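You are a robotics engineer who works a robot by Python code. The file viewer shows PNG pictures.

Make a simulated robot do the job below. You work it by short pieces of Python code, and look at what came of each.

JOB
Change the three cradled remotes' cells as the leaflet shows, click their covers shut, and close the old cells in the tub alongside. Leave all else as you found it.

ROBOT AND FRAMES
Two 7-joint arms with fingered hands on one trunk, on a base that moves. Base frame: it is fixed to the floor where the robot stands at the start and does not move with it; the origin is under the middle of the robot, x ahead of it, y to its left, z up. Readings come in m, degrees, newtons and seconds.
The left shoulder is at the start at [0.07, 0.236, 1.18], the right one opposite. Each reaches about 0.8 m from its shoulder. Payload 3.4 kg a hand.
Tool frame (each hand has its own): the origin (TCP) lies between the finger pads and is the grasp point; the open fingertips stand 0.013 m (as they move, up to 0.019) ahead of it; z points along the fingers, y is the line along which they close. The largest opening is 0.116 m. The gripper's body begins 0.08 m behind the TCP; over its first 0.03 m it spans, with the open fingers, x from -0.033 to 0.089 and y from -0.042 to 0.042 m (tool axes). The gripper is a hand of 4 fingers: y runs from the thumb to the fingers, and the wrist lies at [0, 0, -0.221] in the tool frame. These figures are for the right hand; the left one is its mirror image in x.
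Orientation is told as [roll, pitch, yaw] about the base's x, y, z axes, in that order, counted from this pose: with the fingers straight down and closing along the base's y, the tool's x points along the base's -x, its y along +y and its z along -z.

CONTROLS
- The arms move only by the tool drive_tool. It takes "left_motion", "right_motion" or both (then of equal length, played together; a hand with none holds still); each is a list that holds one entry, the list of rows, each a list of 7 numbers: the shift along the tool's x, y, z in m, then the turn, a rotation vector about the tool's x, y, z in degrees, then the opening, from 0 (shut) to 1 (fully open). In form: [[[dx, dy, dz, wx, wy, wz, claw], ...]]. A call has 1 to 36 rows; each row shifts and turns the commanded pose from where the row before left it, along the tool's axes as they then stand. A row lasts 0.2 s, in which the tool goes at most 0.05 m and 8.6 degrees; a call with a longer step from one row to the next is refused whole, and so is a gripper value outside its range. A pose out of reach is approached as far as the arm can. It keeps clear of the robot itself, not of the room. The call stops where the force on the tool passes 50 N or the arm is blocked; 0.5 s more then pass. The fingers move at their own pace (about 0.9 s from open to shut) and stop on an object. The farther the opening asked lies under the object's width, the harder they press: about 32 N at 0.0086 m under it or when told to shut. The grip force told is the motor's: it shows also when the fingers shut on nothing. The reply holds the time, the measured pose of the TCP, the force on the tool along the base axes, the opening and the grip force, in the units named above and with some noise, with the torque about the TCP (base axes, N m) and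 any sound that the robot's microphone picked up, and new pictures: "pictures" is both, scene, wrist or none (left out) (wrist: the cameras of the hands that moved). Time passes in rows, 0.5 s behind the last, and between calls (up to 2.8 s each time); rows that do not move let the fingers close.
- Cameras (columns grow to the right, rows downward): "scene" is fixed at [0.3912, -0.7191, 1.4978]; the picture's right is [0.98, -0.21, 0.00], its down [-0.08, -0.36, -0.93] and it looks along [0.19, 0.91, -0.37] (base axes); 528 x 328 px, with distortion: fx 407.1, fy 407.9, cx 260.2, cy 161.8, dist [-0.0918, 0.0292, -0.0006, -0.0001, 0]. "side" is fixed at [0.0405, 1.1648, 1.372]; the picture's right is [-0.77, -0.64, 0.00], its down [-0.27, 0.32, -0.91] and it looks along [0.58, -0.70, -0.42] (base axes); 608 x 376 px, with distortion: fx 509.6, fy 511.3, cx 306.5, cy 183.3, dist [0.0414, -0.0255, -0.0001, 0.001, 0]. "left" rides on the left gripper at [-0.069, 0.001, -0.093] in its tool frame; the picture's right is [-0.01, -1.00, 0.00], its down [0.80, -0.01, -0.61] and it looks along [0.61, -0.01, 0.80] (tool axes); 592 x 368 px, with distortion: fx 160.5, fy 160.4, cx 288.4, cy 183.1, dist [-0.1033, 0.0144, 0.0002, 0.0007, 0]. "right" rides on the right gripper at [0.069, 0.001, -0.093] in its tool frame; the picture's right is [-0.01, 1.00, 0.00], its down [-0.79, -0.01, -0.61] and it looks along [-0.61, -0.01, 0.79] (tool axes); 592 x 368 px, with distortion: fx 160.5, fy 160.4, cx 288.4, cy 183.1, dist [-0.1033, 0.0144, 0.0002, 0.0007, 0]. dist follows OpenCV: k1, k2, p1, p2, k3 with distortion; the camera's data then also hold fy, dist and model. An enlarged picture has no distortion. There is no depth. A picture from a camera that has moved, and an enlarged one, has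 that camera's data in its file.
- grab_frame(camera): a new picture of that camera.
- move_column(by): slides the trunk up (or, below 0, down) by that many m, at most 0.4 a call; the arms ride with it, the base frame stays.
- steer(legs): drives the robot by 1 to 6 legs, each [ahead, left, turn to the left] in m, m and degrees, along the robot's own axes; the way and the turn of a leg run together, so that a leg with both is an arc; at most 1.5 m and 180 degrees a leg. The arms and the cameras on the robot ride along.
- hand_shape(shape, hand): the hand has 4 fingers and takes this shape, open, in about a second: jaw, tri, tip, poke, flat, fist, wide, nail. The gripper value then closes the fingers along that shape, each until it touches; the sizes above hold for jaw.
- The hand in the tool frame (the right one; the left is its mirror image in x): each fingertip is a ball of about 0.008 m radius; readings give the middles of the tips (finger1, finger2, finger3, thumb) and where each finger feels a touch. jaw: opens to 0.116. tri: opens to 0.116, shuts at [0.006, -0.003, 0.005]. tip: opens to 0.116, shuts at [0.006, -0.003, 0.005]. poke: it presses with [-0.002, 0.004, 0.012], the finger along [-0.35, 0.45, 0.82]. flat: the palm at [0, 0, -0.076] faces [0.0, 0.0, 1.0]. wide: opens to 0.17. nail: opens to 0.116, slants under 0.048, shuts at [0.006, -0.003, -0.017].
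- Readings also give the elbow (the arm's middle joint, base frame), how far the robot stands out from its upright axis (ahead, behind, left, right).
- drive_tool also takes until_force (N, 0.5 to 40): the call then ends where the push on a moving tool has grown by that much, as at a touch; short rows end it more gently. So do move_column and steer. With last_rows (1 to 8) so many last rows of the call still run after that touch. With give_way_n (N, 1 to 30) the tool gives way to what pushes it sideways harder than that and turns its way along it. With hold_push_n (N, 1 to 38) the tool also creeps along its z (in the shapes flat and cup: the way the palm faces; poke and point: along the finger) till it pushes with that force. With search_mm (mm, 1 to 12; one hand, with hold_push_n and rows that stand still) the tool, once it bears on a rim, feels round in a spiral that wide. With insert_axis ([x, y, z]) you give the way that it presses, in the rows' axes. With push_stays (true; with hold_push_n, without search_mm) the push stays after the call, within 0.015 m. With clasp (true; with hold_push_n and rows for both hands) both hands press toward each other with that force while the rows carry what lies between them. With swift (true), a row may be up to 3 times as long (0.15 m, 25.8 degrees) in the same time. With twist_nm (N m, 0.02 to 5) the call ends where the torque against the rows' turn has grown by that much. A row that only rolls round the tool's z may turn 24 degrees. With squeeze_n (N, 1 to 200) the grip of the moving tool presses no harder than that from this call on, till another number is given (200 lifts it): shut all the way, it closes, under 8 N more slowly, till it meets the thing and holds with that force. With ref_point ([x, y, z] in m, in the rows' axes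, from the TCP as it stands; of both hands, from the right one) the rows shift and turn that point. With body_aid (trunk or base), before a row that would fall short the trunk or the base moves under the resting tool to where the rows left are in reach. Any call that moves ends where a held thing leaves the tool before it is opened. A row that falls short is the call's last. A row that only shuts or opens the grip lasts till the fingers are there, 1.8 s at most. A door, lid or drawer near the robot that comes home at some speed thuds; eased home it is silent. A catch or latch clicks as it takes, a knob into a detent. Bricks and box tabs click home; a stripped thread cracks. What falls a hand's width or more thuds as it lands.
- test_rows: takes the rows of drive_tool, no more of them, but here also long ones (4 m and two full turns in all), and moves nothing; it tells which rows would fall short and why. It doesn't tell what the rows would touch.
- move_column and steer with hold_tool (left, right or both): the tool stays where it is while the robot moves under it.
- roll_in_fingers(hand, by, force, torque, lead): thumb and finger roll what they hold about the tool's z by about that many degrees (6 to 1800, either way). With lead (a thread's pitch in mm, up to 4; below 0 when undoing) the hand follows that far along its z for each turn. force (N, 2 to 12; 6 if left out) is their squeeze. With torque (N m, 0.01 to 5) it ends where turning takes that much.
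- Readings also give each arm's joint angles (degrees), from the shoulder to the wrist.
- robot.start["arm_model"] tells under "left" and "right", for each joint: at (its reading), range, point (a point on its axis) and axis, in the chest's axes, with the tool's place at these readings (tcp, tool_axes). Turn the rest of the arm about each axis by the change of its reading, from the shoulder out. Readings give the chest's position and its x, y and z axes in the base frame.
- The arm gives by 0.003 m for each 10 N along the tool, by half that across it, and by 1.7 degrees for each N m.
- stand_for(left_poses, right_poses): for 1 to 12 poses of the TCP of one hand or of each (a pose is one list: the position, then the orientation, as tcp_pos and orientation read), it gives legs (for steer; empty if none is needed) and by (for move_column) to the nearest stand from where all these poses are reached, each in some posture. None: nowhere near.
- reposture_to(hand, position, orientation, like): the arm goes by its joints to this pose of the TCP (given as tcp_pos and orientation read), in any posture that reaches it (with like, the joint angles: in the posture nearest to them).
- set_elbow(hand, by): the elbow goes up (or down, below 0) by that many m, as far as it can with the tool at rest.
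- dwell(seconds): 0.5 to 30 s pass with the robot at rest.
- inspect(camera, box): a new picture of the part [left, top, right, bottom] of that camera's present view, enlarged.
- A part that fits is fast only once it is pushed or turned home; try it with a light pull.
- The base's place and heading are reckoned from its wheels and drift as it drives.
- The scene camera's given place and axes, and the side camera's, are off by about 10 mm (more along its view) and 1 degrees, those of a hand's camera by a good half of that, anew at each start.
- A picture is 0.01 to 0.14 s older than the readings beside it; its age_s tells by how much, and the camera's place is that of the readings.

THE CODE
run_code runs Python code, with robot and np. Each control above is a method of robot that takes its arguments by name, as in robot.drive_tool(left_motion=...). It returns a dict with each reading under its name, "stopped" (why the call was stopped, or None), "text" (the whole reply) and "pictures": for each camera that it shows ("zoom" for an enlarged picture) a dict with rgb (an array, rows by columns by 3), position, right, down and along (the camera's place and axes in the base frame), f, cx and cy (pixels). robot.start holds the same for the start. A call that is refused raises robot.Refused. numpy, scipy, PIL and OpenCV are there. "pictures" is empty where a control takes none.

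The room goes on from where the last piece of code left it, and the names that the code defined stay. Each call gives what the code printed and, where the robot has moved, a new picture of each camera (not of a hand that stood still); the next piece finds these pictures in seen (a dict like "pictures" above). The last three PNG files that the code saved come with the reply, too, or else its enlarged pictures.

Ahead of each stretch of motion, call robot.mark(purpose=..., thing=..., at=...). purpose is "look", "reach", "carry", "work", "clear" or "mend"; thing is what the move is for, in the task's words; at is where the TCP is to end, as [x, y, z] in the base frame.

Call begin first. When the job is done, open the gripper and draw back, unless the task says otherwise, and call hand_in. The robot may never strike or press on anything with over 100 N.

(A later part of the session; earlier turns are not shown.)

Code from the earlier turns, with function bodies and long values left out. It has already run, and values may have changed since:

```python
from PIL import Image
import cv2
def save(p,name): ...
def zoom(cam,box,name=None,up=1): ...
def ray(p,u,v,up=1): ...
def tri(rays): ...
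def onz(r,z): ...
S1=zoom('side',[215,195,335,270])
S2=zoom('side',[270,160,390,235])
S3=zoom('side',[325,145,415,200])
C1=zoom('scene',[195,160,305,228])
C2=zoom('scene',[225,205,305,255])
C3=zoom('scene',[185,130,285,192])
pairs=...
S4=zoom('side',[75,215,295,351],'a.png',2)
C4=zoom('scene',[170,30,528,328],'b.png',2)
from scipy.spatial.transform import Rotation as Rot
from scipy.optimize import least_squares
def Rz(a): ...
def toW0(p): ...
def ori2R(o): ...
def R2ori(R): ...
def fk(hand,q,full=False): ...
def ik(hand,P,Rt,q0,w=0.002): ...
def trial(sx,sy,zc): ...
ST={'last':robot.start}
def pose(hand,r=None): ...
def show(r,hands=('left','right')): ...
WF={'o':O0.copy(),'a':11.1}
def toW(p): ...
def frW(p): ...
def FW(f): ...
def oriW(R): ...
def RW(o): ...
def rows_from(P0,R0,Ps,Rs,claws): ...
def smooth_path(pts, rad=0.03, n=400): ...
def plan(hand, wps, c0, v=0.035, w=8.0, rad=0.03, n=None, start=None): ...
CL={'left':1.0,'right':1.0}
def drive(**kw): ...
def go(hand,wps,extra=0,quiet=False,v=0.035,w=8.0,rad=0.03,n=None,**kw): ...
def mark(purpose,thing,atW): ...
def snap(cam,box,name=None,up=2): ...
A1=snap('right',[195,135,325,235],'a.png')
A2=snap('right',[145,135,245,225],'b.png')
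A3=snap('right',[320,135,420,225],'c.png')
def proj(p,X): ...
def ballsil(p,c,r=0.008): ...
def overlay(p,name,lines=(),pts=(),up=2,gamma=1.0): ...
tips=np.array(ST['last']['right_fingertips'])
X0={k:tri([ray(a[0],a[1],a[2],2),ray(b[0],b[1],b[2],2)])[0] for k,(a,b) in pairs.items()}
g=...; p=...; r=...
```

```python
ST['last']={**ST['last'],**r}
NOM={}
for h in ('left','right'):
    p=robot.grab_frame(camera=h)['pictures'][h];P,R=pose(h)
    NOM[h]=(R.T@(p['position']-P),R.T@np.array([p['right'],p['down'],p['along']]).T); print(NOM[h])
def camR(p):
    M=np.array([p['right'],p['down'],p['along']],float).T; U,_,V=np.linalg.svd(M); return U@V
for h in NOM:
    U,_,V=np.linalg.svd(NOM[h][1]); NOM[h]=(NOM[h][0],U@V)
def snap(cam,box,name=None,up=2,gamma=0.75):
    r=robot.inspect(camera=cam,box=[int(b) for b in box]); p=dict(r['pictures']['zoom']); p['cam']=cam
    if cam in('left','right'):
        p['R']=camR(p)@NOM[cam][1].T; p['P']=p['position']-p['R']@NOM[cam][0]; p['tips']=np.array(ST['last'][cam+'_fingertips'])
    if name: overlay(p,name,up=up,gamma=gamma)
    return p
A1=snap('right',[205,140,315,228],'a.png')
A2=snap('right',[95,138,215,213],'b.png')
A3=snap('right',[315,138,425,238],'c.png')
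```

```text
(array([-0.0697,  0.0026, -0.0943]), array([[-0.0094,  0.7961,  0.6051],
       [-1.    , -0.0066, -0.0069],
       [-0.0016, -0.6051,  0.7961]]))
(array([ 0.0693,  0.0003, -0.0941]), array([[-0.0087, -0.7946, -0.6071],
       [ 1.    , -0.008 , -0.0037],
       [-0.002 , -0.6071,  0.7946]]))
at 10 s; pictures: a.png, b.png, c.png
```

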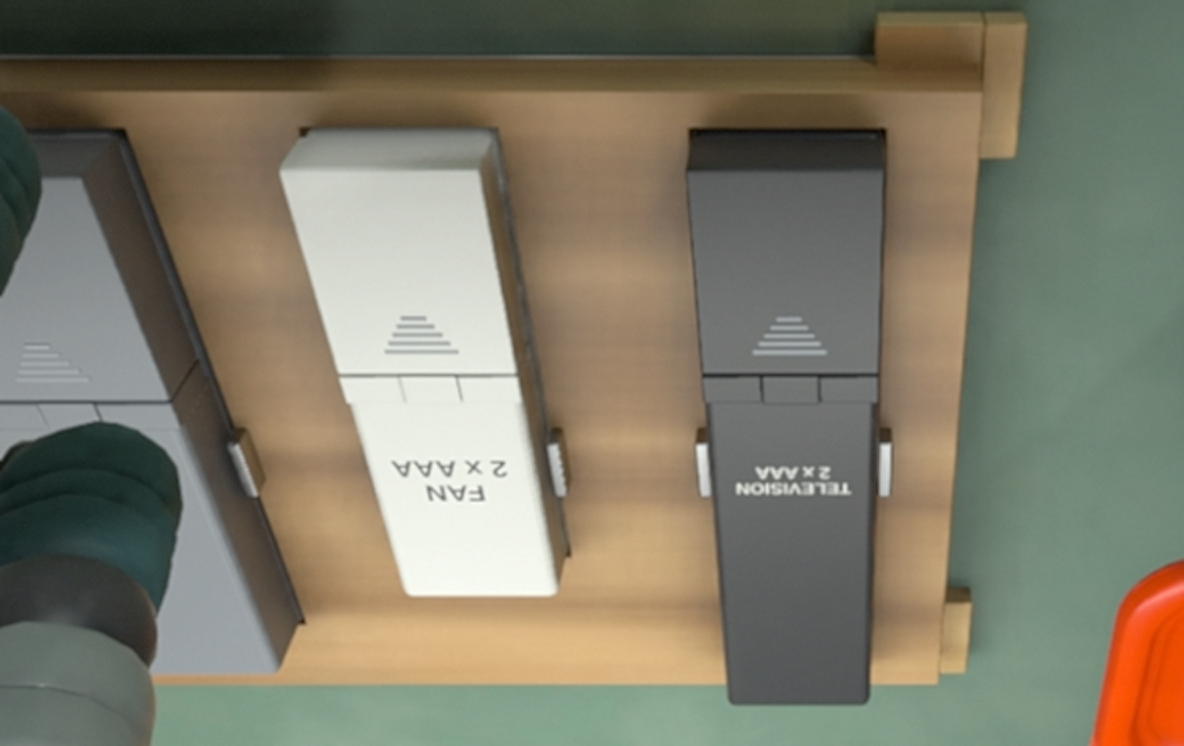

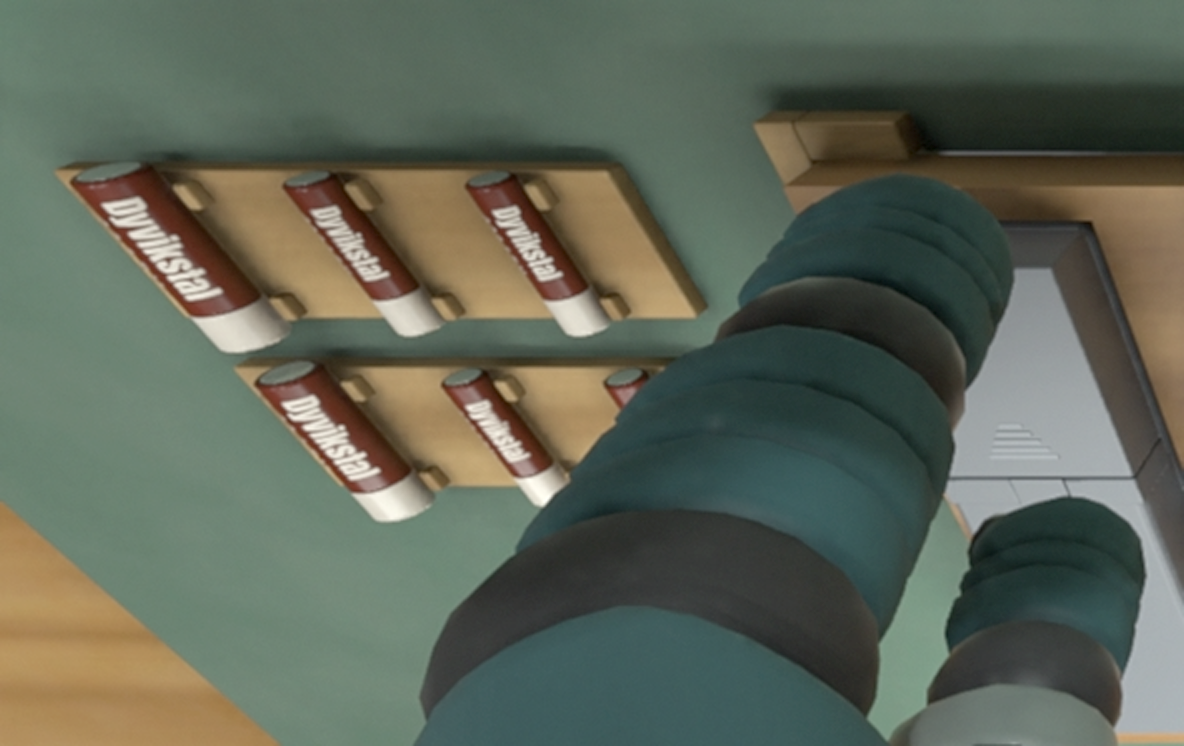

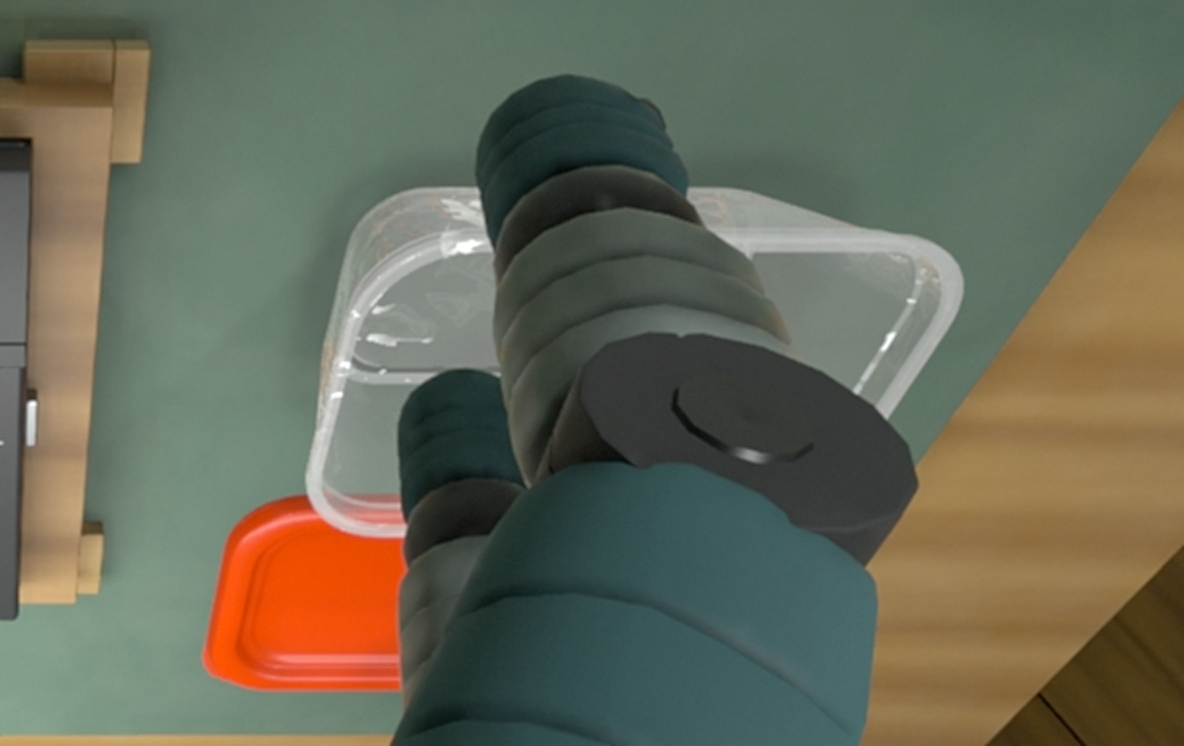

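```python
OBS=[]  # (pic, name, u, v) in native zoom px
def ob(p,d,up=2):
    for k,(u,v) in d.items(): OBS.append((p,k,(u+0.5)/up-0.5,(v+0.5)/up-0.5))
for p,c in ((S1,'side'),(S2,'side'),(S3,'side'),(S4,'side'),(C1,'scene'),(C2,'scene'),(C3,'scene'),(C4,'scene')): p['cam']=c
for k,(a,b) in pairs.items():
    ob(a[0],{k:a[1:]});ob(b[0],{k:b[1:]})
ob(S1,{'tv_sl':(720,385),'tv_sr':(840,274),'fan_sl':(967,164),'fan_sr':(1072,71)})
ob(S2,{'fan_sl':(412,521),'fan_sr':(519,425),'sp_sl':(592,316),'sp_sr':(701,222)})
ob(C1,{'tv_sl':(310,116),'tv_sr':(346,158),'fan_sl':(387,208),'fan_sr':(431,256),'sp_sl':(488,293),'sp_sr':(545,357),'cr_fr':(943,367)})
ob(A1,{'tv_nl':(885,170),'tv_nr':(687,170),'tv_sl':(879,374),'tv_sr':(703,374),'tv_fl':(871,704),'tv_fr':(727,704),'fan_nl':(480,169),'fan_nr':(280,169),'fan_sl':(517,374),'fan_sr':(339,374),'fan_fl':(559,596),'fan_fr':(404,596),'sp_nl':(82,178),'sp_sl':(172,401),'sp_fl':(279,672),'cr_nl':(981,93),'cr_fl':(938,684)})
ob(A2,{'aa_n_minus':(107,172),'aa_f_minus':(286,373),'a1n':(488,178),'a1f':(625,377),'a2n':(306,178),'a2f':(462,377),'cr_nr':(785,185),'sp_nl':(1051,267),'sp_sl':(1133,477)})
SIL=[] # (pic, tip position in tool frame, u,v)
def sil(p,i,pts,up=2):
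    for u,v in pts: SIL.append((p,p['tips'][i],(u+0.5)/up-0.5,(v+0.5)/up-0.5))
sil(A3,0,[(476,160),(487,120),(520,88),(570,74),(610,82)])
sil(A3,1,[(398,425),(410,394),(440,373),(467,369)])
sil(A2,3,[(1015,265),(1001,222),(965,190),(910,174),(860,182)])
sil(A2,2,[(1145,562),(1136,528),(1110,505),(1072,496)])
CAL={c:np.zeros(6) for c in('scene','side','left','right')}
def cpose(p,cal=None):
    c=(cal or CAL)[p['cam']]; M=camR(p) if 'M' not in p else p['M']; p['M']=M
    return np.array(p['position'])+M@c[:3], M@Rot.from_rotvec(c[3:]).as_matrix()
def proj(p,X,cal=None):
    o,M=cpose(p,cal); Y=(np.atleast_2d(X)-o)@M
    return np.c_[p['cx']+p['f']*Y[:,0]/Y[:,2],p['cy']+p['f']*Y[:,1]/Y[:,2]]
def ray(p,u,v,up=1,cal=None):
    u=(u+0.5)/up-0.5; v=(v+0.5)/up-0.5; o,M=cpose(p,cal)
    d=M@np.array([(u-p['cx'])/p['f'],(v-p['cy'])/p['f'],1]); return o,d/np.linalg.norm(d)
def ballsil(p,c,r=0.008):
    o,_=cpose(p); d=c-o;L=np.linalg.norm(d);d/=L
    a=np.cross(d,[0.1,0,1.]);a/=np.linalg.norm(a);b=np.cross(d,a); t=np.linspace(0,2*np.pi,60)
    rr=r*np.sqrt(1-(r/L)**2); cc=c-d*r*r/L
    return proj(p,cc+rr*(np.outer(np.cos(t),a)+np.outer(np.sin(t),b)))
PT={k:v.copy() for k,v in X0.items()}
LEVEL=[['tv_nl','tv_nr','tv_sl','tv_sr','fan_nl','fan_nr','fan_sl','fan_sr'],['sp_nl','sp_nr','sp_sl','sp_sr'],['cr_nl','cr_nr','cr_fl','cr_fr'],['a1n','a1f','a2n','a2f'],['tv_fl','tv_fr','fan_fl','fan_fr']]
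def BA(verbose=True,silw=0.0004):
    global CAL
    names=sorted({o[1] for o in OBS})
    for k in names:
        if k not in PT:
            rs=[ray(p,u,v) for p,n,u,v in OBS if n==k]; PT[k]=tri(rs)[0] if len({id(p['position'].tobytes()) and p['position'].tobytes() for p,n,u,v in OBS if n==k})>1 else onz(rs[0],0.92)
    cams=list(CAL); x0=np.r_[np.concatenate([CAL[c] for c in cams]),0.008,np.concatenate([PT[k] for k in names])]
    def unpack(x): return {c:x[6*i:6*i+6] for i,c in enumerate(cams)},x[24],{k:x[25+3*i:28+3*i] for i,k in enumerate(names)}
    def f(x):
        cal,rb,pt=unpack(x);res=[]; cp={}
        for p,k,u,v in OBS:
            if id(p) not in cp: cp[id(p)]=cpose(p,cal)
            o,M=cp[id(p)]; Y=(pt[k]-o)@M
            s=max(0.8,0.0003*p['f']/Y[2])
            res+=[(p['cx']+p['f']*Y[0]/Y[2]-u)/s,(p['cy']+p['f']*Y[1]/Y[2]-v)/s]
        for p,t,u,v in SIL:
            o,d=ray(p,u,v,1,cal); res.append((np.linalg.norm(np.cross(p['P']+p['R']@t-o,d))-rb)/silw)
        res.append((rb-0.008)/0.0005)
        for c in cams: res+=list(cal[c]/([0.025]*3+[0.025]*3 if c in('scene','side') else [0.006]*3+[0.01]*3))
        for g in LEVEL:
            z=np.array([pt[k][2] for k in g if k in pt]); res+=list((z-z.mean())/0.0002)
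        res+=[(pt[k][2]-0.92)/0.2 for k in names]
        return np.array(res)
    s=least_squares(f,x0,loss='soft_l1',f_scale=2,x_scale=0.001); cal,rb,pt=unpack(s.x); CAL={c:cal[c].copy() for c in cams}; PT.update({k:v.copy() for k,v in pt.items()})
    sd=np.sqrt(np.diag(np.linalg.inv(s.jac.T@s.jac)))
    print('cost',s.cost,'n',len(s.fun),'rb',rb)
    for i,c in enumerate(cams): print(c,CAL[c][:3]*1e3,np.degrees(CAL[c][3:]),'sd',(sd[6*i:6*i+3]*1e3).round(1),np.degrees(sd[6*i+3:6*i+6]).round(2))
    if verbose:
        for i,k in enumerate(names): print(k,toW(PT[k]),(sd[25+3*i:28+3*i]*1e3).round(1))
    r=s.fun[:2*len(OBS)].reshape(-1,2)
    for (p,k,u,v),e in zip(OBS,r):
        if np.abs(e).max()>2.5: print('out',p['cam'],k,e)
    print('sil',s.fun[2*len(OBS):2*len(OBS)+len(SIL)].round(1))
BA()
```

```text
cost 32.88564651120507 n 257 rb 0.007472269794830126
scene [10.2046  3.8514  0.2471] [ 0.2485 -0.2995 -0.1622] sd [ 6.7  5.9 21.2] [0.18 0.19 0.18]
side [13.9163 -6.5682  8.8716] [0.3236 0.0585 0.8642] sd [ 3.8  3.1 11.7] [0.14 0.2  0.16]
left [-0. -0. -0.] [0. 0. 0.] sd [6. 6. 6.] [0.57 0.57 0.57]
right [ 9.0068 -3.5732 -0.1046] [-0.5636  0.0164  0.3421] sd [0.5 0.7 0.5] [0.26 0.19 0.11]
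a1f [ 0.0471 -0.2295  0.9088] [4.3 4.7 4.9]
a1n [-0.0121 -0.2294  0.9088] [3.4 4.9 4.9]
a2f [ 0.0468 -0.2737  0.9089] [4.5 5.4 4.9]
a2n [-0.0122 -0.2738  0.9087] [3.5 5.7 4.9]
aa_f_minus [ 0.0439 -0.3181  0.9109] [4.6 6.2 4.9]
aa_n_minus [-0.015  -0.3182  0.9108] [3.6 6.4 4.9]
cr_fl [0.1944 0.1147 0.918 ] [5.8 2.1 4.8]
cr_fr [ 0.1921 -0.149   0.918 ] [6.4 3.5 4.8]
cr_nl [-0.0129  0.1149  0.918 ] [2.2 1.2 4.8]
cr_nr [-0.014  -0.1503  0.9181] [3.  3.6 4.8]
fan_fl [0.1324 0.0036 0.9355] [4.9 1.  4.5]
fan_fr [ 0.1321 -0.0395  0.9354] [5.  1.4 4.5]
fan_nl [-0.0039  0.0043  0.9356] [2.7 1.  4.5]
fan_nr [-0.0039 -0.0392  0.9357] [2.8 1.7 4.5]
fan_sl [0.0531 0.0038 0.9357] [3.6 1.  4.5]
fan_sr [ 0.0533 -0.0395  0.9356] [3.7 1.6 4.5]
sp_fl [ 0.1617 -0.0818  0.9392] [5.7 2.  4.5]
sp_fr [ 0.1612 -0.1315  0.939 ] [5.8 2.8 4.5]
sp_nl [-0.0041 -0.0805  0.9395] [2.9 2.4 4.4]
sp_nr [-0.0042 -0.1316  0.9395] [3.1 3.3 4.4]
sp_sl [ 0.0583 -0.081   0.9395] [4.  2.2 4.4]
sp_sr [ 0.0585 -0.1316  0.9394] [4.1 3.1 4.4]
tv_fl [0.1825 0.0909 0.9354] [5.5 1.6 4.5]
tv_fr [0.1815 0.0495 0.9354] [5.6 1.1 4.5]
tv_nl [-0.0034  0.0927  0.9356] [2.4 0.9 4.5]
tv_nr [-0.0035  0.0496  0.9356] [2.5 0.6 4.5]
tv_sl [0.0534 0.0923 0.9356] [3.3 1.1 4.5]
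tv_sr [0.0537 0.0496 0.9356] [3.5 0.7 4.5]
out right tv_fl [-3.3916  0.7522]
sil [ 0.6  0.1 -0.2 -0.2  0.2 -0.5 -0.4 -0.3  0.  -0.5 -0.8 -1.  -0.7 -0.2 -0.2  0.8  1.3  1.4]
at 10 s; pictures: none, as the robot has not moved
```

```python
LOG=[]
def logcam(h):
    p=robot.grab_frame(camera=h)['pictures'][h];P,R=pose(h)
    M=R.T@camR(p); d=Rot.from_matrix(M@NOM[h][1].T).as_rotvec(degrees=True)
    print(h,'cam in tool',R.T@(p['position']-P),d.round(2)); LOG.append((h,P,R,p['position'],camR(p),ST['last'][h+'_joint angles']))
mark('reach','television remote cover',[0.025,0.071,0.933])
r=go('right',[([0.012,0.071,0.972],0,0.6)],extra=1)
logcam('right');logcam('left')
print(r['text'])
```

```text
t 12.6 stopped None
  right W [0.0103 0.0681 0.972 ] ori [-0.   0.2  0.3] F [0.1 0.3 0.4] T [-0.01  0.01  0.01] w 0.0685 g 0.1 q [88.1, 5.2, -85.6, 85.9, 87.8, -94.0, -9.1]
  > right joints allow a turn about the tool's z of: [180.0, -160.0]
right cam in tool [ 0.069   0.0021 -0.0944] [ 0.02 -0.21  0.09]
left cam in tool [-0.0697  0.0026 -0.0942] [0. 0. 0.]
time: 12.6
left_tcp_pos: [0.358, 0.8294, 1.0761]
left_orientation: [-0.1, 0.2, 11.8]
left_force: [0.7, -0.3, -0.7]
left_torque: [-0.03, -0.01, 0.0]
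left_grip_width: 0.1163
left_grasp_force: 0.1
left_shape: jaw
left_fingertips: [[-0.0191, 0.0652, 0.0058], [0.0186, 0.0661, 0.0049], [0.0186, -0.0663, 0.0055], [-0.019, -0.0654, 0.0045]]
left_joint angles: [26.0, 110.4, -9.6, 127.3, -64.8, 92.4, -58.6]
left_elbow: [0.0617, 0.9056, 1.2717]
right_tcp_pos: [0.5124, 0.5584, 0.972]
right_orientation: [0.0, 0.2, 11.4]
right_force: [0.0, 0.3, 0.4]
right_torque: [-0.01, 0.01, 0.01]
right_grip_width: 0.0685
right_grasp_force: 0.1
right_shape: jaw
right_fingertips: [[0.0196, 0.043, 0.004], [-0.0193, 0.0431, 0.0051], [-0.019, -0.0424, 0.0043], [0.0192, -0.0432, 0.0053]]
right_joint angles: [88.1, 5.2, -85.6, 85.9, 87.8, -94.0, -9.1]
right_elbow: [0.4911, 0.2554, 1.1739]
right joints allow a turn about the tool's z of: [180.0, -160.0]
trunk travel left (down, up): [-0.687, 0.253]
robot x, y, heading: [0.1108, 0.4095, 11.8]
stands out: [0.466, 0.263, 0.571, 0.297]
chest position: [0.1114, 0.4129, 1.181]
chest axes: [[0.9789, 0.2045, -0.0022], [-0.2045, 0.9789, -0.0015], [0.0018, 0.002, 1.0]]
at 13 s; pictures: scene, right, side
```

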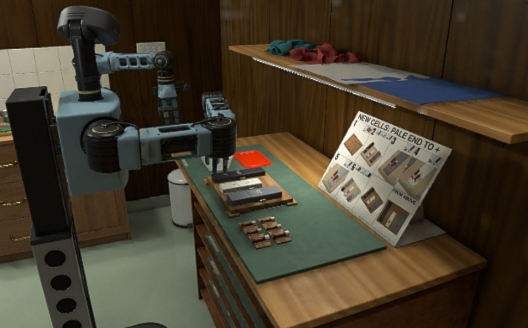

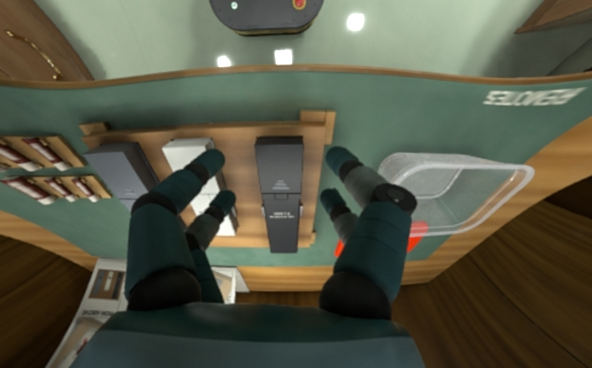

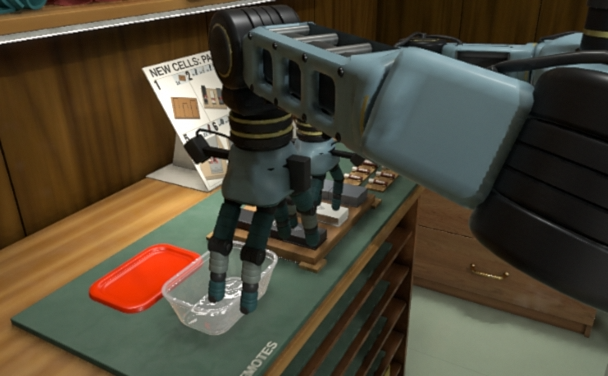

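```python
B1=snap('right',[185,105,375,225],'a.png')
B2=snap('right',[225,175,365,263],'b.png')
B3=snap('right',[60,115,235,225],'c.png')
```

```text
at 13 s; pictures: a.png, b.png, c.png
```

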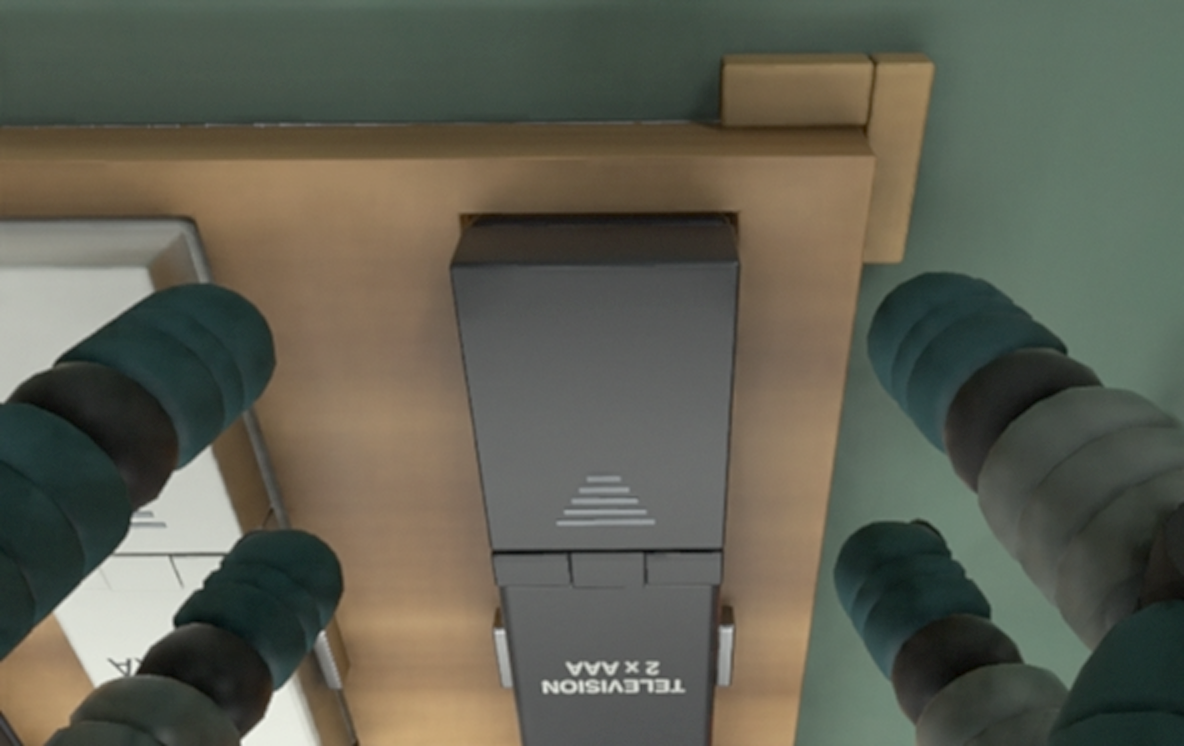

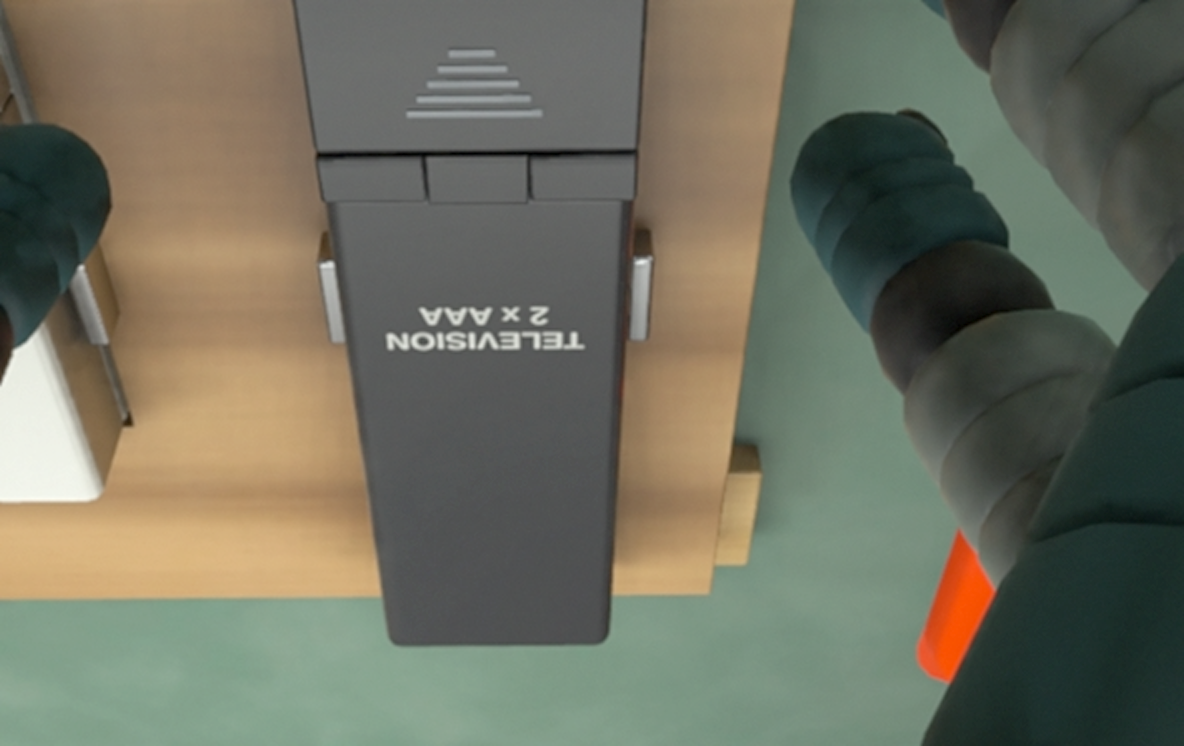

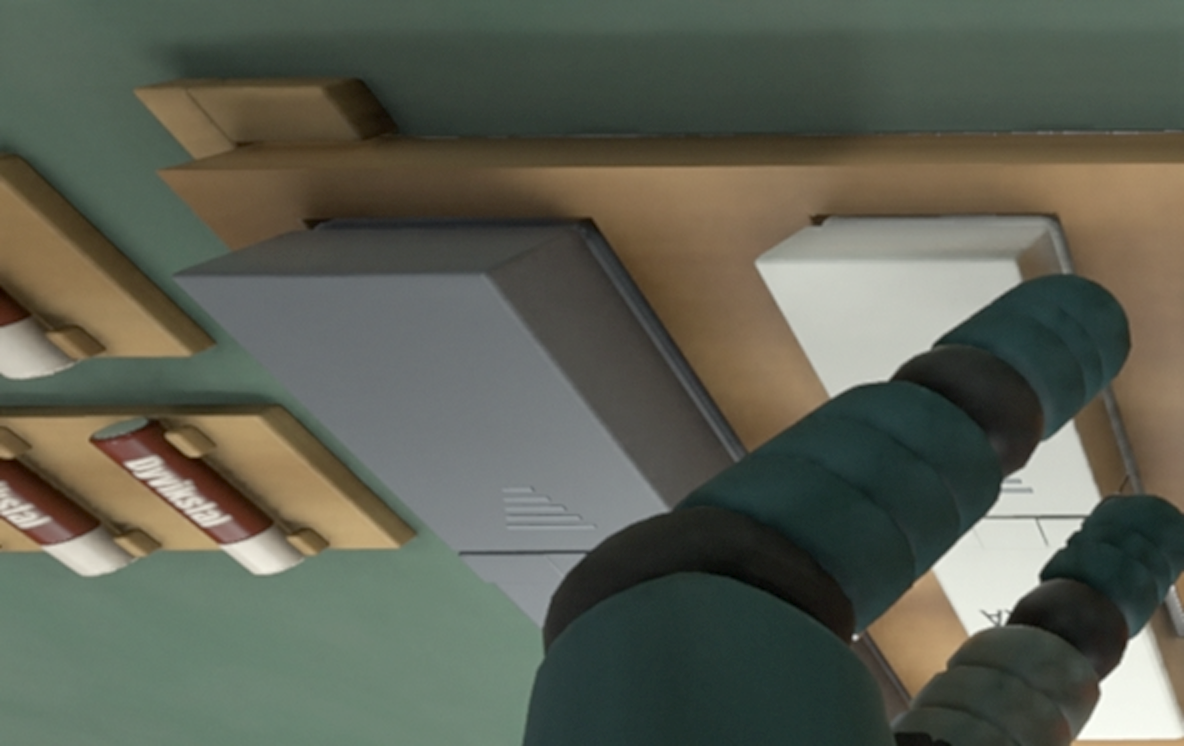

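```python
ob(B1,{'tv_nl':(739,263),'tv_nr':(451,265),'tv_sl':(723,549),'tv_sr':(491,550),'fan_nl':(148,267),'cr_nl':(875,155),'tv_rib5l':(655,521),'tv_rib5r':(556,523),'stop_nl':(934,62)})
ob(B2,{'tv_sl':(637,151),'tv_sr':(316,153),'tv_fl':(609,644),'tv_fr':(390,646),'cr_fl':(710,594),'fan_fl':(103,500),'tv_rib5l':(542,113),'tv_rib5r':(407,115)})
ob(B3,{'sp_nl':(486,274),'sp_nr':(173,275),'cr_nr':(158,171),'fan_nr':(755,261),'fan_nl':(1017,259),'sp_sr':(457,553),'a1f':(122,429),'stop_nr':(134,90)})
ob(A1,{'tv_rib5l':(827,352),'tv_rib5r':(752,352),'stop_nl':(1027,17)}); ob(A2,{'stop_nr':(754,124)})
sil(B1,0,[(867,340),(876,308),(902,283),(938,272),(970,276)])
sil(B1,1,[(834,575),(841,546),(862,527),(890,520)])
sil(B1,3,[(276,355),(269,322),(243,294),(205,283),(172,287)])
sil(B1,2,[(344,582),(338,556),(318,536),(290,529)])
BA()
```

```text
cost 50.72887972282773 n 337 rb 0.007617492139639606
scene [ 13.0395   6.9707 -15.5977] [ 0.311  -0.2761 -0.2936] sd [3.7 3.9 4.6] [0.16 0.15 0.16]
side [12.9853 -3.6163  0.3026] [0.4335 0.0246 0.963 ] sd [1.6 1.8 2.3] [0.1 0.1 0.1]
left [ 0. -0. -0.] [-0.  0.  0.] sd [6. 6. 6.] [0.57 0.57 0.57]
right [ 9.2839 -3.9357 -0.4881] [-0.6299 -0.0275  0.3161] sd [0.2 0.3 0.4] [0.04 0.05 0.09]
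a1f [ 0.0494 -0.2335  0.9058] [0.6 0.7 0.6]
a1n [-0.0106 -0.2334  0.9057] [0.6 0.7 0.6]
a2f [ 0.0491 -0.2784  0.9058] [0.7 0.8 0.7]
a2n [-0.0106 -0.2785  0.9056] [0.7 0.8 0.6]
aa_f_minus [ 0.0461 -0.3233  0.9079] [0.8 0.9 0.7]
aa_n_minus [-0.0135 -0.3235  0.9077] [0.8 0.9 0.7]
cr_fl [0.1993 0.1151 0.9149] [1.  0.5 0.6]
cr_fr [ 0.1966 -0.1509  0.9149] [1.  1.9 0.6]
cr_nl [-0.0116  0.1153  0.9148] [0.3 0.3 0.6]
cr_nr [-0.0126 -0.1533  0.9149] [0.5 0.6 0.6]
fan_fl [0.1356 0.0027 0.9331] [0.7 0.4 0.6]
fan_fr [ 0.1352 -0.0409  0.933 ] [0.7 0.5 0.6]
fan_nl [-0.0023  0.0035  0.9328] [0.3 0.3 0.6]
fan_nr [-0.0024 -0.0406  0.9328] [0.4 0.4 0.6]
fan_sl [0.0553 0.0028 0.9328] [0.4 0.4 0.6]
fan_sr [ 0.0556 -0.0411  0.9328] [0.5 0.4 0.6]
sp_fl [ 0.1653 -0.0838  0.9368] [0.8 0.6 0.7]
sp_fr [ 0.1647 -0.1342  0.9366] [0.8 0.8 0.7]
sp_nl [-0.0025 -0.0825  0.9366] [0.4 0.4 0.6]
sp_nr [-0.0027 -0.1339  0.9366] [0.5 0.6 0.6]
sp_sl [ 0.0606 -0.0831  0.9367] [0.5 0.5 0.6]
sp_sr [ 0.0608 -0.1347  0.9367] [0.6 0.6 0.6]
stop_nl [-0.0211  0.1274  0.8957] [0.6 0.8 2.4]
stop_nr [-0.0231 -0.1636  0.9019] [0.5 0.9 0.8]
tv_fl [0.1859 0.0917 0.9331] [0.8 0.4 0.6]
tv_fr [0.1854 0.0488 0.9331] [0.8 0.4 0.6]
tv_nl [-0.0018  0.0928  0.9327] [0.3 0.3 0.6]
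tv_nr [-0.002   0.0493  0.9327] [0.3 0.3 0.6]
tv_rib5l [0.0495 0.0797 0.932 ] [6.1 1.2 7.6]
tv_rib5r [0.0481 0.0616 0.9338] [4.8 0.3 5.8]
tv_sl [0.0557 0.0925 0.9328] [0.4 0.2 0.6]
tv_sr [0.0558 0.0489 0.9327] [0.4 0.2 0.6]
out scene tv_fl [-2.9413 -1.3456]
sil [-0.6 -0.5 -0.3  0.3  0.9 -1.5 -1.1 -0.3  0.3 -1.  -0.9 -0.8 -0.4  0.2 -0.7  0.6  1.2  1.4  1.5  0.9 -0.2 -0.9 -0.7  0.5  0.7  0.5  0.5  1.   0.4 -0.3 -1.4
 -1.4 -0.5  0.2  0.7  0.8]
at 13 s; pictures: none, as the robot has not moved
```

```python
WF['o']=frW([-0.0023,-0.0186,0]); WF['a']=10.9
for k in ('tv_nl','tv_nr','tv_sl','tv_sr','fan_nl','fan_nr','fan_sl','fan_sr','sp_nl','sp_nr','sp_sl','sp_sr','cr_nl','cr_nr','cr_fl','cr_fr'): print(k,toW(PT[k]))
p=snap('right',[185,105,375,225]); print('cam-derived tcp',toW(p['P']),oriW(p['R']),'reading',toW(pose('right')[0]))
mark('reach','television remote cover',[0.029,0.0895,0.930])
r=go('right',[([0.029,0.0895,0.952],0,0.55),([0.029,0.0895,0.9305],0,0.52)],v=0.015,rad=0.015,extra=1)
logcam('right')
D1=snap('right',[205,115,365,215],'a.png'); print('cam-derived tcp',toW(D1['P']),oriW(D1['R']))
snap('scene',[190,150,260,195],'b.png')
```

```text
tv_nl [0.0001 0.1114 0.9327]
tv_nr [0.0001 0.0679 0.9327]
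tv_sl [0.0576 0.1113 0.9328]
tv_sr [0.0578 0.0677 0.9327]
fan_nl [-0.0001  0.0221  0.9328]
fan_nr [-0.     -0.022   0.9328]
fan_sl [0.0575 0.0216 0.9328]
fan_sr [ 0.058  -0.0223  0.9328]
sp_nl [ 0.     -0.0639  0.9366]
sp_nr [-0.     -0.1153  0.9366]
sp_sl [ 0.0631 -0.0642  0.9367]
sp_sr [ 0.0635 -0.1158  0.9367]
cr_nl [-0.0098  0.1339  0.9148]
cr_nr [-0.0098 -0.1348  0.9149]
cr_fl [0.2012 0.1344 0.9149]
cr_fr [ 0.1993 -0.1316  0.9149]
cam-derived tcp [0.013  0.0884 0.9725] [-0.0234 -0.0056  0.4136] reading [0.0123 0.0867 0.972 ]
t 14.1 stopped None
  right W [0.0301 0.0915 0.9307] ori [ 0.  -0.2 -0.1] F [-0.8 -0.5  0.7] T [ 0.02 -0.02 -0.01] w 0.0599 g 0.0 q [84.4, 3.6, -88.4, 80.7, 84.0, -90.1, -12.0]
  > right joints allow a turn about the tool's z of: [180.0, -160.0]
right cam in tool [ 0.0687  0.0009 -0.0948] [-0.02 -0.01 -0.16]
cam-derived tcp [0.0307 0.0922 0.9315] [ 0.0243 -0.208   0.0591]
at 14 s; pictures: scene, right, side, a.png, b.png
```

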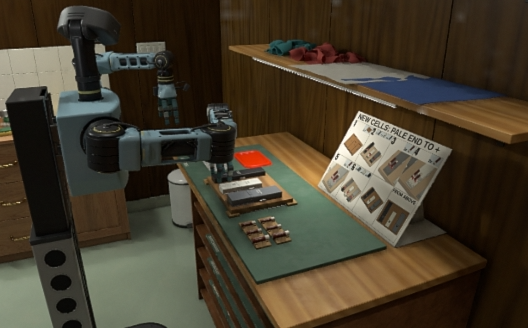

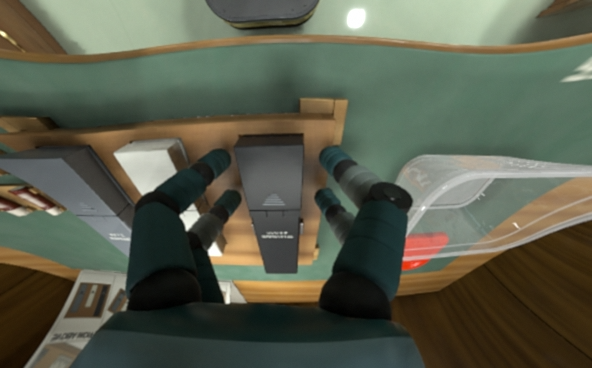

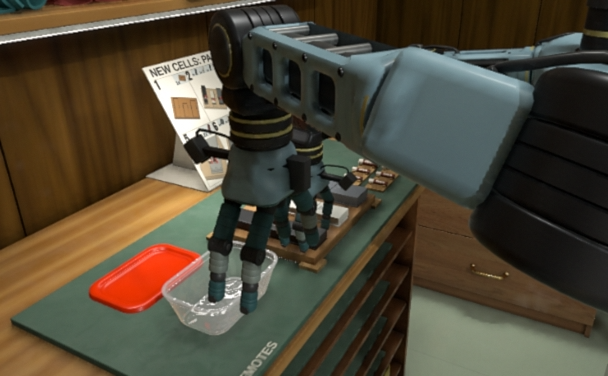

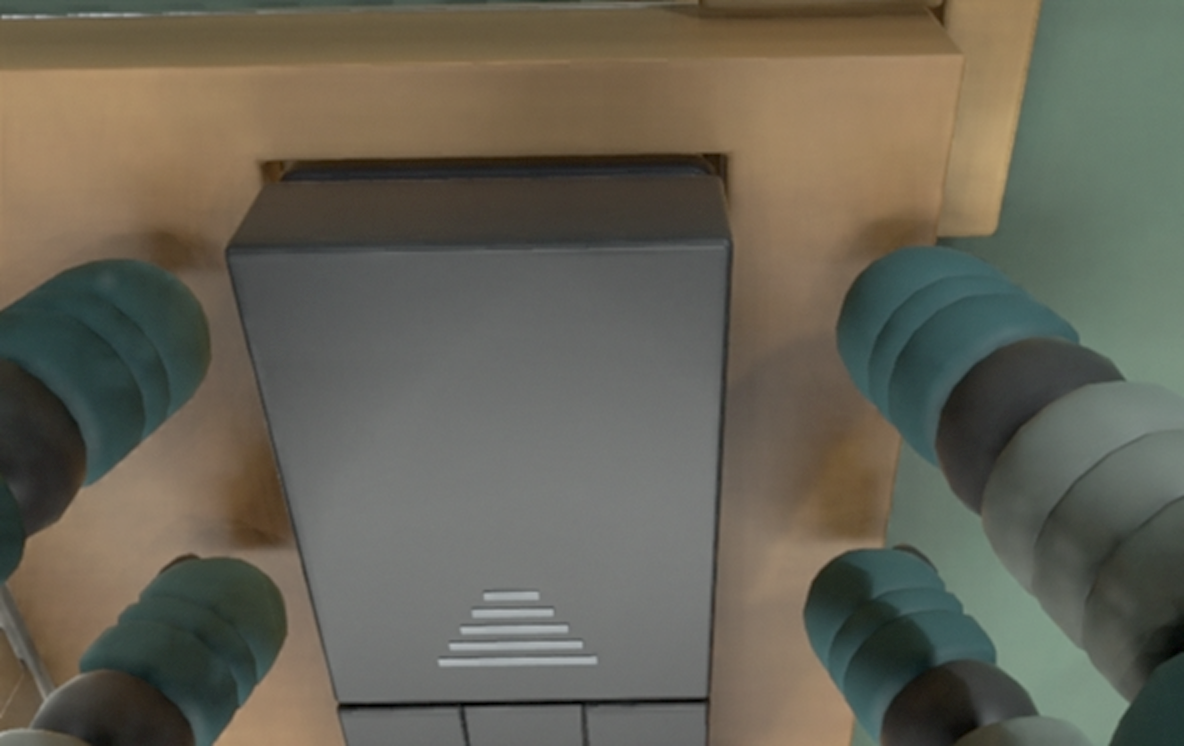

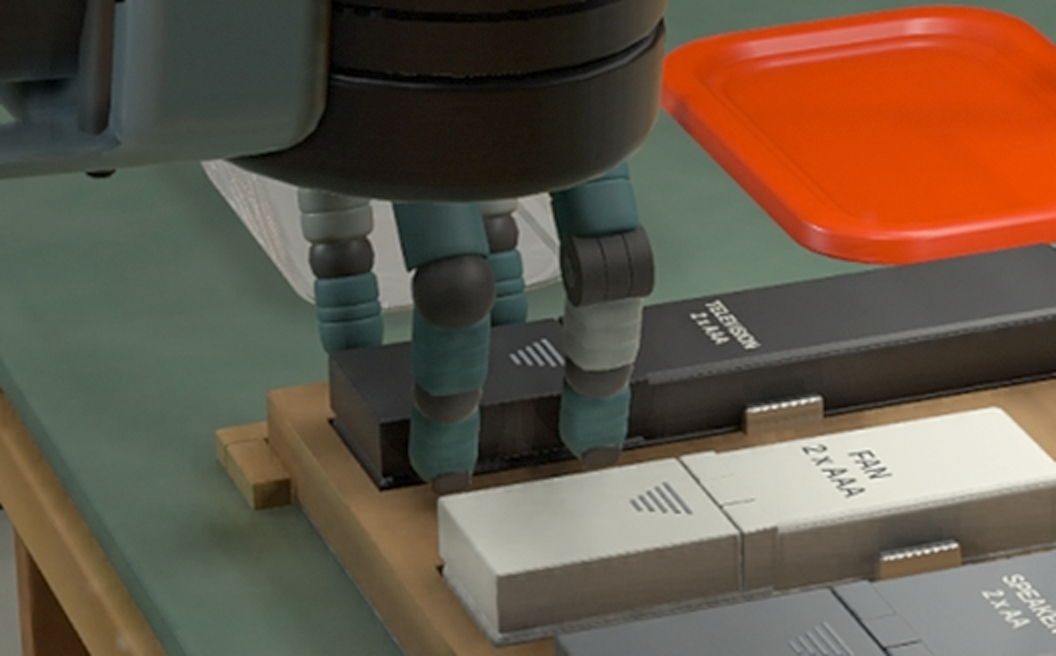

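```python
def locate(obs,up=2,free='t'):
    # obs: list of (pic,{name or W point:(u,v)}); returns W shift (and rotation) to add to the camera-derived TCP pose
    p0=obs[0][0]; P=p0['P']
    def f(x):
        res=[]
        for p,d in obs:
            for k,(u,v) in d.items():
                X=PT[k] if isinstance(k,str) else frW(k)
                dR=Rot.from_rotvec(Rz(WF['a'])@x[3:]).as_matrix()
                X2=P+dR.T@(X-P-Rz(WF['a'])@x[:3])
                q=proj(p,X2)[0]; res+=list((q-[(u+0.5)/up-0.5,(v+0.5)/up-0.5])/0.8)
        return np.r_[res,x[3:]/np.radians(0.2),x[:3]/0.003]
    s=least_squares(f,np.zeros(6),x_scale=0.001)
    print('shift mm',(s.x[:3]*1e3).round(2),'rot',np.degrees(s.x[3:]).round(2),'rms',np.sqrt(np.mean(s.fun[:-6]**2)).round(2),'true tcp',toW(P)+s.x[:3],'ori',(oriW(p0['R'])+np.degrees(s.x[3:])).round(2))
    return toW(P)+s.x[:3]
locate([(D1,{'tv_nl':(733,243),'tv_nr':(226,252),'tv_sl':(708,697),'tv_sr':(337,702),'cr_nl':(963,54)})])
print(toW(pose('right')[0]))
r=robot.dwell(seconds=0.5); ST['last'].update(r); show(r,('right',)); logcam('right')
```

```text
shift mm [ 0.03 -0.03  0.35] rot [ 0.06 -0.26 -0.11] rms 0.72 true tcp [0.0308 0.0922 0.9318] ori [ 0.09 -0.47 -0.05]
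[0.0301 0.0915 0.9307]
t 14.6 stopped None
  right W [0.03   0.0915 0.9306] ori [ 0.1 -0.3 -0. ] F [0.4 0.  0. ] T [ 0.03 -0.02 -0.02] w 0.0599 g 0.1 q [84.4, 3.6, -88.4, 80.8, 84.0, -90.1, -12.0]
  > left_mean force: [0.42, 0.14, 0.12]
  > right_mean force: [0.1, 0.18, 0.05]
right cam in tool [ 0.0686  0.0011 -0.095 ] [ 0.05  0.06 -0.06]
at 15 s; pictures: scene, side
```

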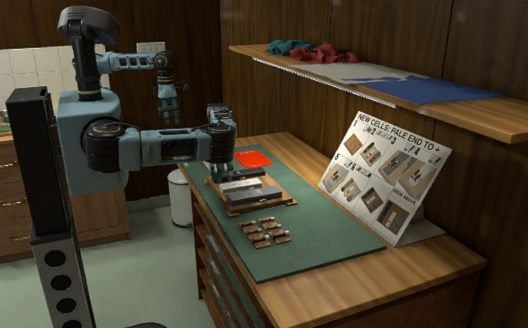

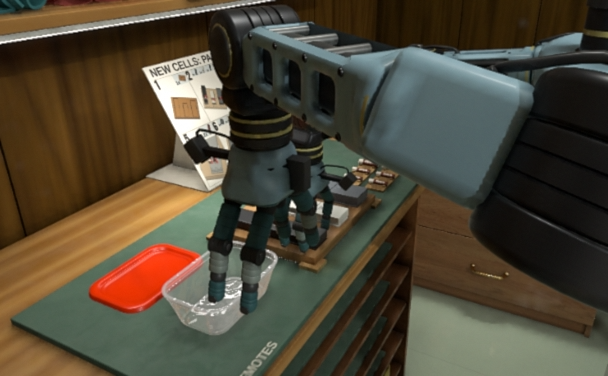

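```python
def rpose(hand,r=None):
    r=r or ST['last']; return np.array(r[hand+'_tcp_pos'],float),ori2R(r[hand+'_orientation'])
def pose(hand):
    p=robot.grab_frame(camera=hand)['pictures'][hand]; R=camR(p)@NOM[hand][1].T
    return np.array(p['position'])-R@NOM[hand][0],R
def show(r,hands=('left','right')):
    print('t',r['time'],'stopped',r['stopped'])
    for h in hands:
        P,R=pose(h)
        print(' ',h,'W',toW(P),'ori',oriW(R).round(1),'(read',toW(r[h+'_tcp_pos']),') F',FW(r[h+'_force']).round(1),'T',FW(r[h+'_torque']).round(2),'w',r[h+'_grip_width'],'g',r[h+'_grasp_force'])
        print('   q',r[h+'_joint angles'],'tips',r[h+'_fingertips'])
    for l in r['text'].split('\n'):
        k=l.split(':')[0]
        if 'mean force' in k:
            if k.split('_')[0] in hands: print('  > mean F(W)',FW(r[k]).round(2))
        elif not any(k.endswith(s) for s in ('time','_tcp_pos','_orientation','_force','_torque','_grip_width','_shape','_fingertips','_joint angles','_elbow','(down, up)','heading','stands out','chest position','chest axes','z of')): print('  >',l)
def rel(hand,steps,quiet=False,**kw):
    # steps: list of (dx,dy,dz in W, claw or None)
    P,R=pose(hand); rows=[]; c=CL[hand]
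    for s in steps:
        if len(s)>3 and s[3] is not None: c=s[3]
        rows.append([*map(float,R.T@Rz(WF['a'])@np.array(s[:3],float)),0,0,0,float(c)])
    r=drive(**{hand+'_motion':[rows]},**kw)
    if not quiet: show(r,(hand,))
    return r
mark('reach','television remote cover',[0.029,0.0895,0.9303])
r=rel('right',[(-0.0015,-0.0026,-0.0012,0.45),(0,0,0,0.0),(0,0,0),(0,0,0)],squeeze_n=20)
G={}; G['tv']=pose('right')
D2=snap('right',[205,115,365,215],'a.png')
locate([(D1,{'tv_nl':(733,243),'tv_nr':(226,252),'tv_sl':(708,697),'tv_sr':(337,702),'cr_nl':(963,54)})])
```

```text
t 16.2 stopped None
  right W [0.0288 0.0893 0.9286] ori [-0.  -0.4 -0.1] (read [0.0273 0.0877 0.9292] ) F [-0.5  0.2 -0.3] T [-0.01 -0.03  0.05] w 0.0399 g 19.9
   q [84.2, 4.3, -88.6, 81.8, 83.8, -89.9, -11.7] tips [[0.0187, 0.027, 0.0038], [-0.0191, 0.027, 0.004], [-0.0196, -0.0274, 0.0045], [0.0192, -0.0274, 0.0035]]
  > mean F(W) [-0.39 -0.41  0.19]
  > right_touch: [[0.0187, 0.0214, 0.0038], [-0.0195, 0.0228, 0.0043], [-0.0191, -0.0216, 0.0046], [0.0184, -0.0223, 0.0038]]
shift mm [ 0.03 -0.03  0.35] rot [ 0.06 -0.26 -0.11] rms 0.72 true tcp [0.0308 0.0922 0.9318] ori [ 0.09 -0.47 -0.05]
at 16 s; pictures: scene, right, side, a.png
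```

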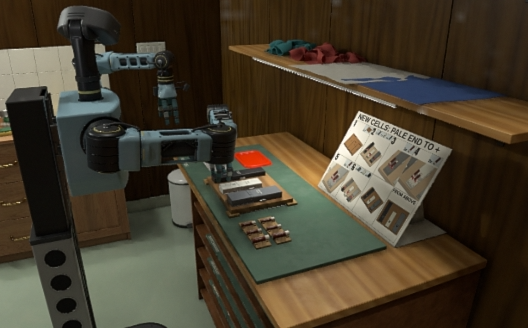

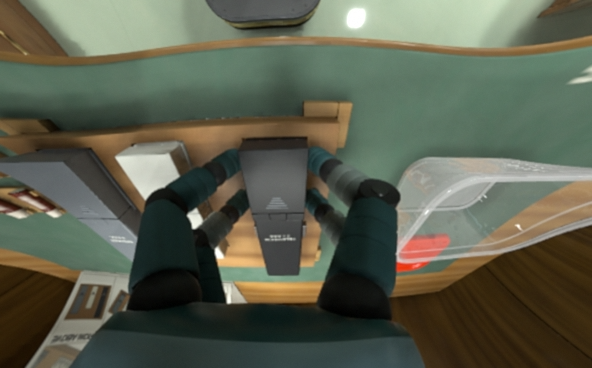

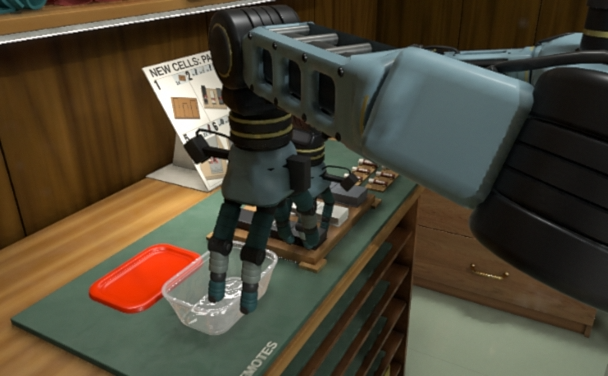

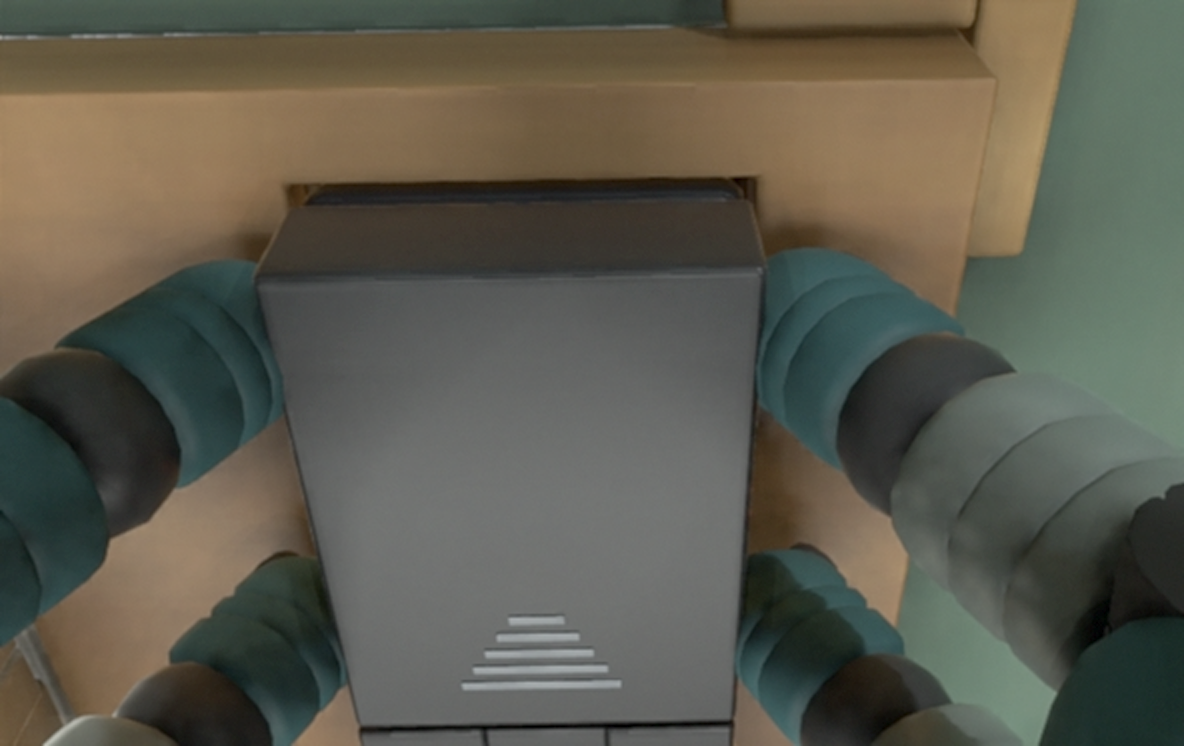

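```python
locate([(D2,{'tv_nl':(765,268),'tv_nr':(255,278),'tv_sl':(734,721),'tv_sr':(359,726),'cr_nl':(996,78)})])
mark('work','television remote cover',[0.015,0.0893,0.9286])
r=rel('right',[(-0.002,0,0)]*7+[(0,0,0)]*2,until_force=22)
D3=snap('right',[195,115,385,255],'a.png')
snap('scene',[190,150,260,195],'b.png')
```

```text
shift mm [0.51 0.22 0.91] rot [ 0.03 -0.02 -0.08] rms 0.43 true tcp [0.0293 0.0895 0.9295] ori [-0.01 -0.39 -0.15]
t 18.2 stopped None
  right W [0.0133 0.0889 0.9291] ori [ 0.  -0.2 -0. ] (read [0.0137 0.0885 0.9292] ) F [ 0.5 -0.9  0.5] T [ 0.01 -0.01  0.01] w 0.0399 g 19.6
   q [84.0, 5.2, -88.5, 85.4, 83.6, -90.3, -8.9] tips [[0.0187, 0.027, 0.0038], [-0.0191, 0.027, 0.004], [-0.0196, -0.0274, 0.0045], [0.0192, -0.0274, 0.0035]]
  > mean F(W) [ 0.23  0.06 -0.39]
  > right_touch: [[0.0189, 0.0227, 0.0038], [-0.0187, 0.0225, 0.004], [-0.019, -0.022, 0.0041], [0.0192, -0.0215, 0.0034]]
  > heard: pop
at 18 s; pictures: scene, right, side, a.png, b.png
```

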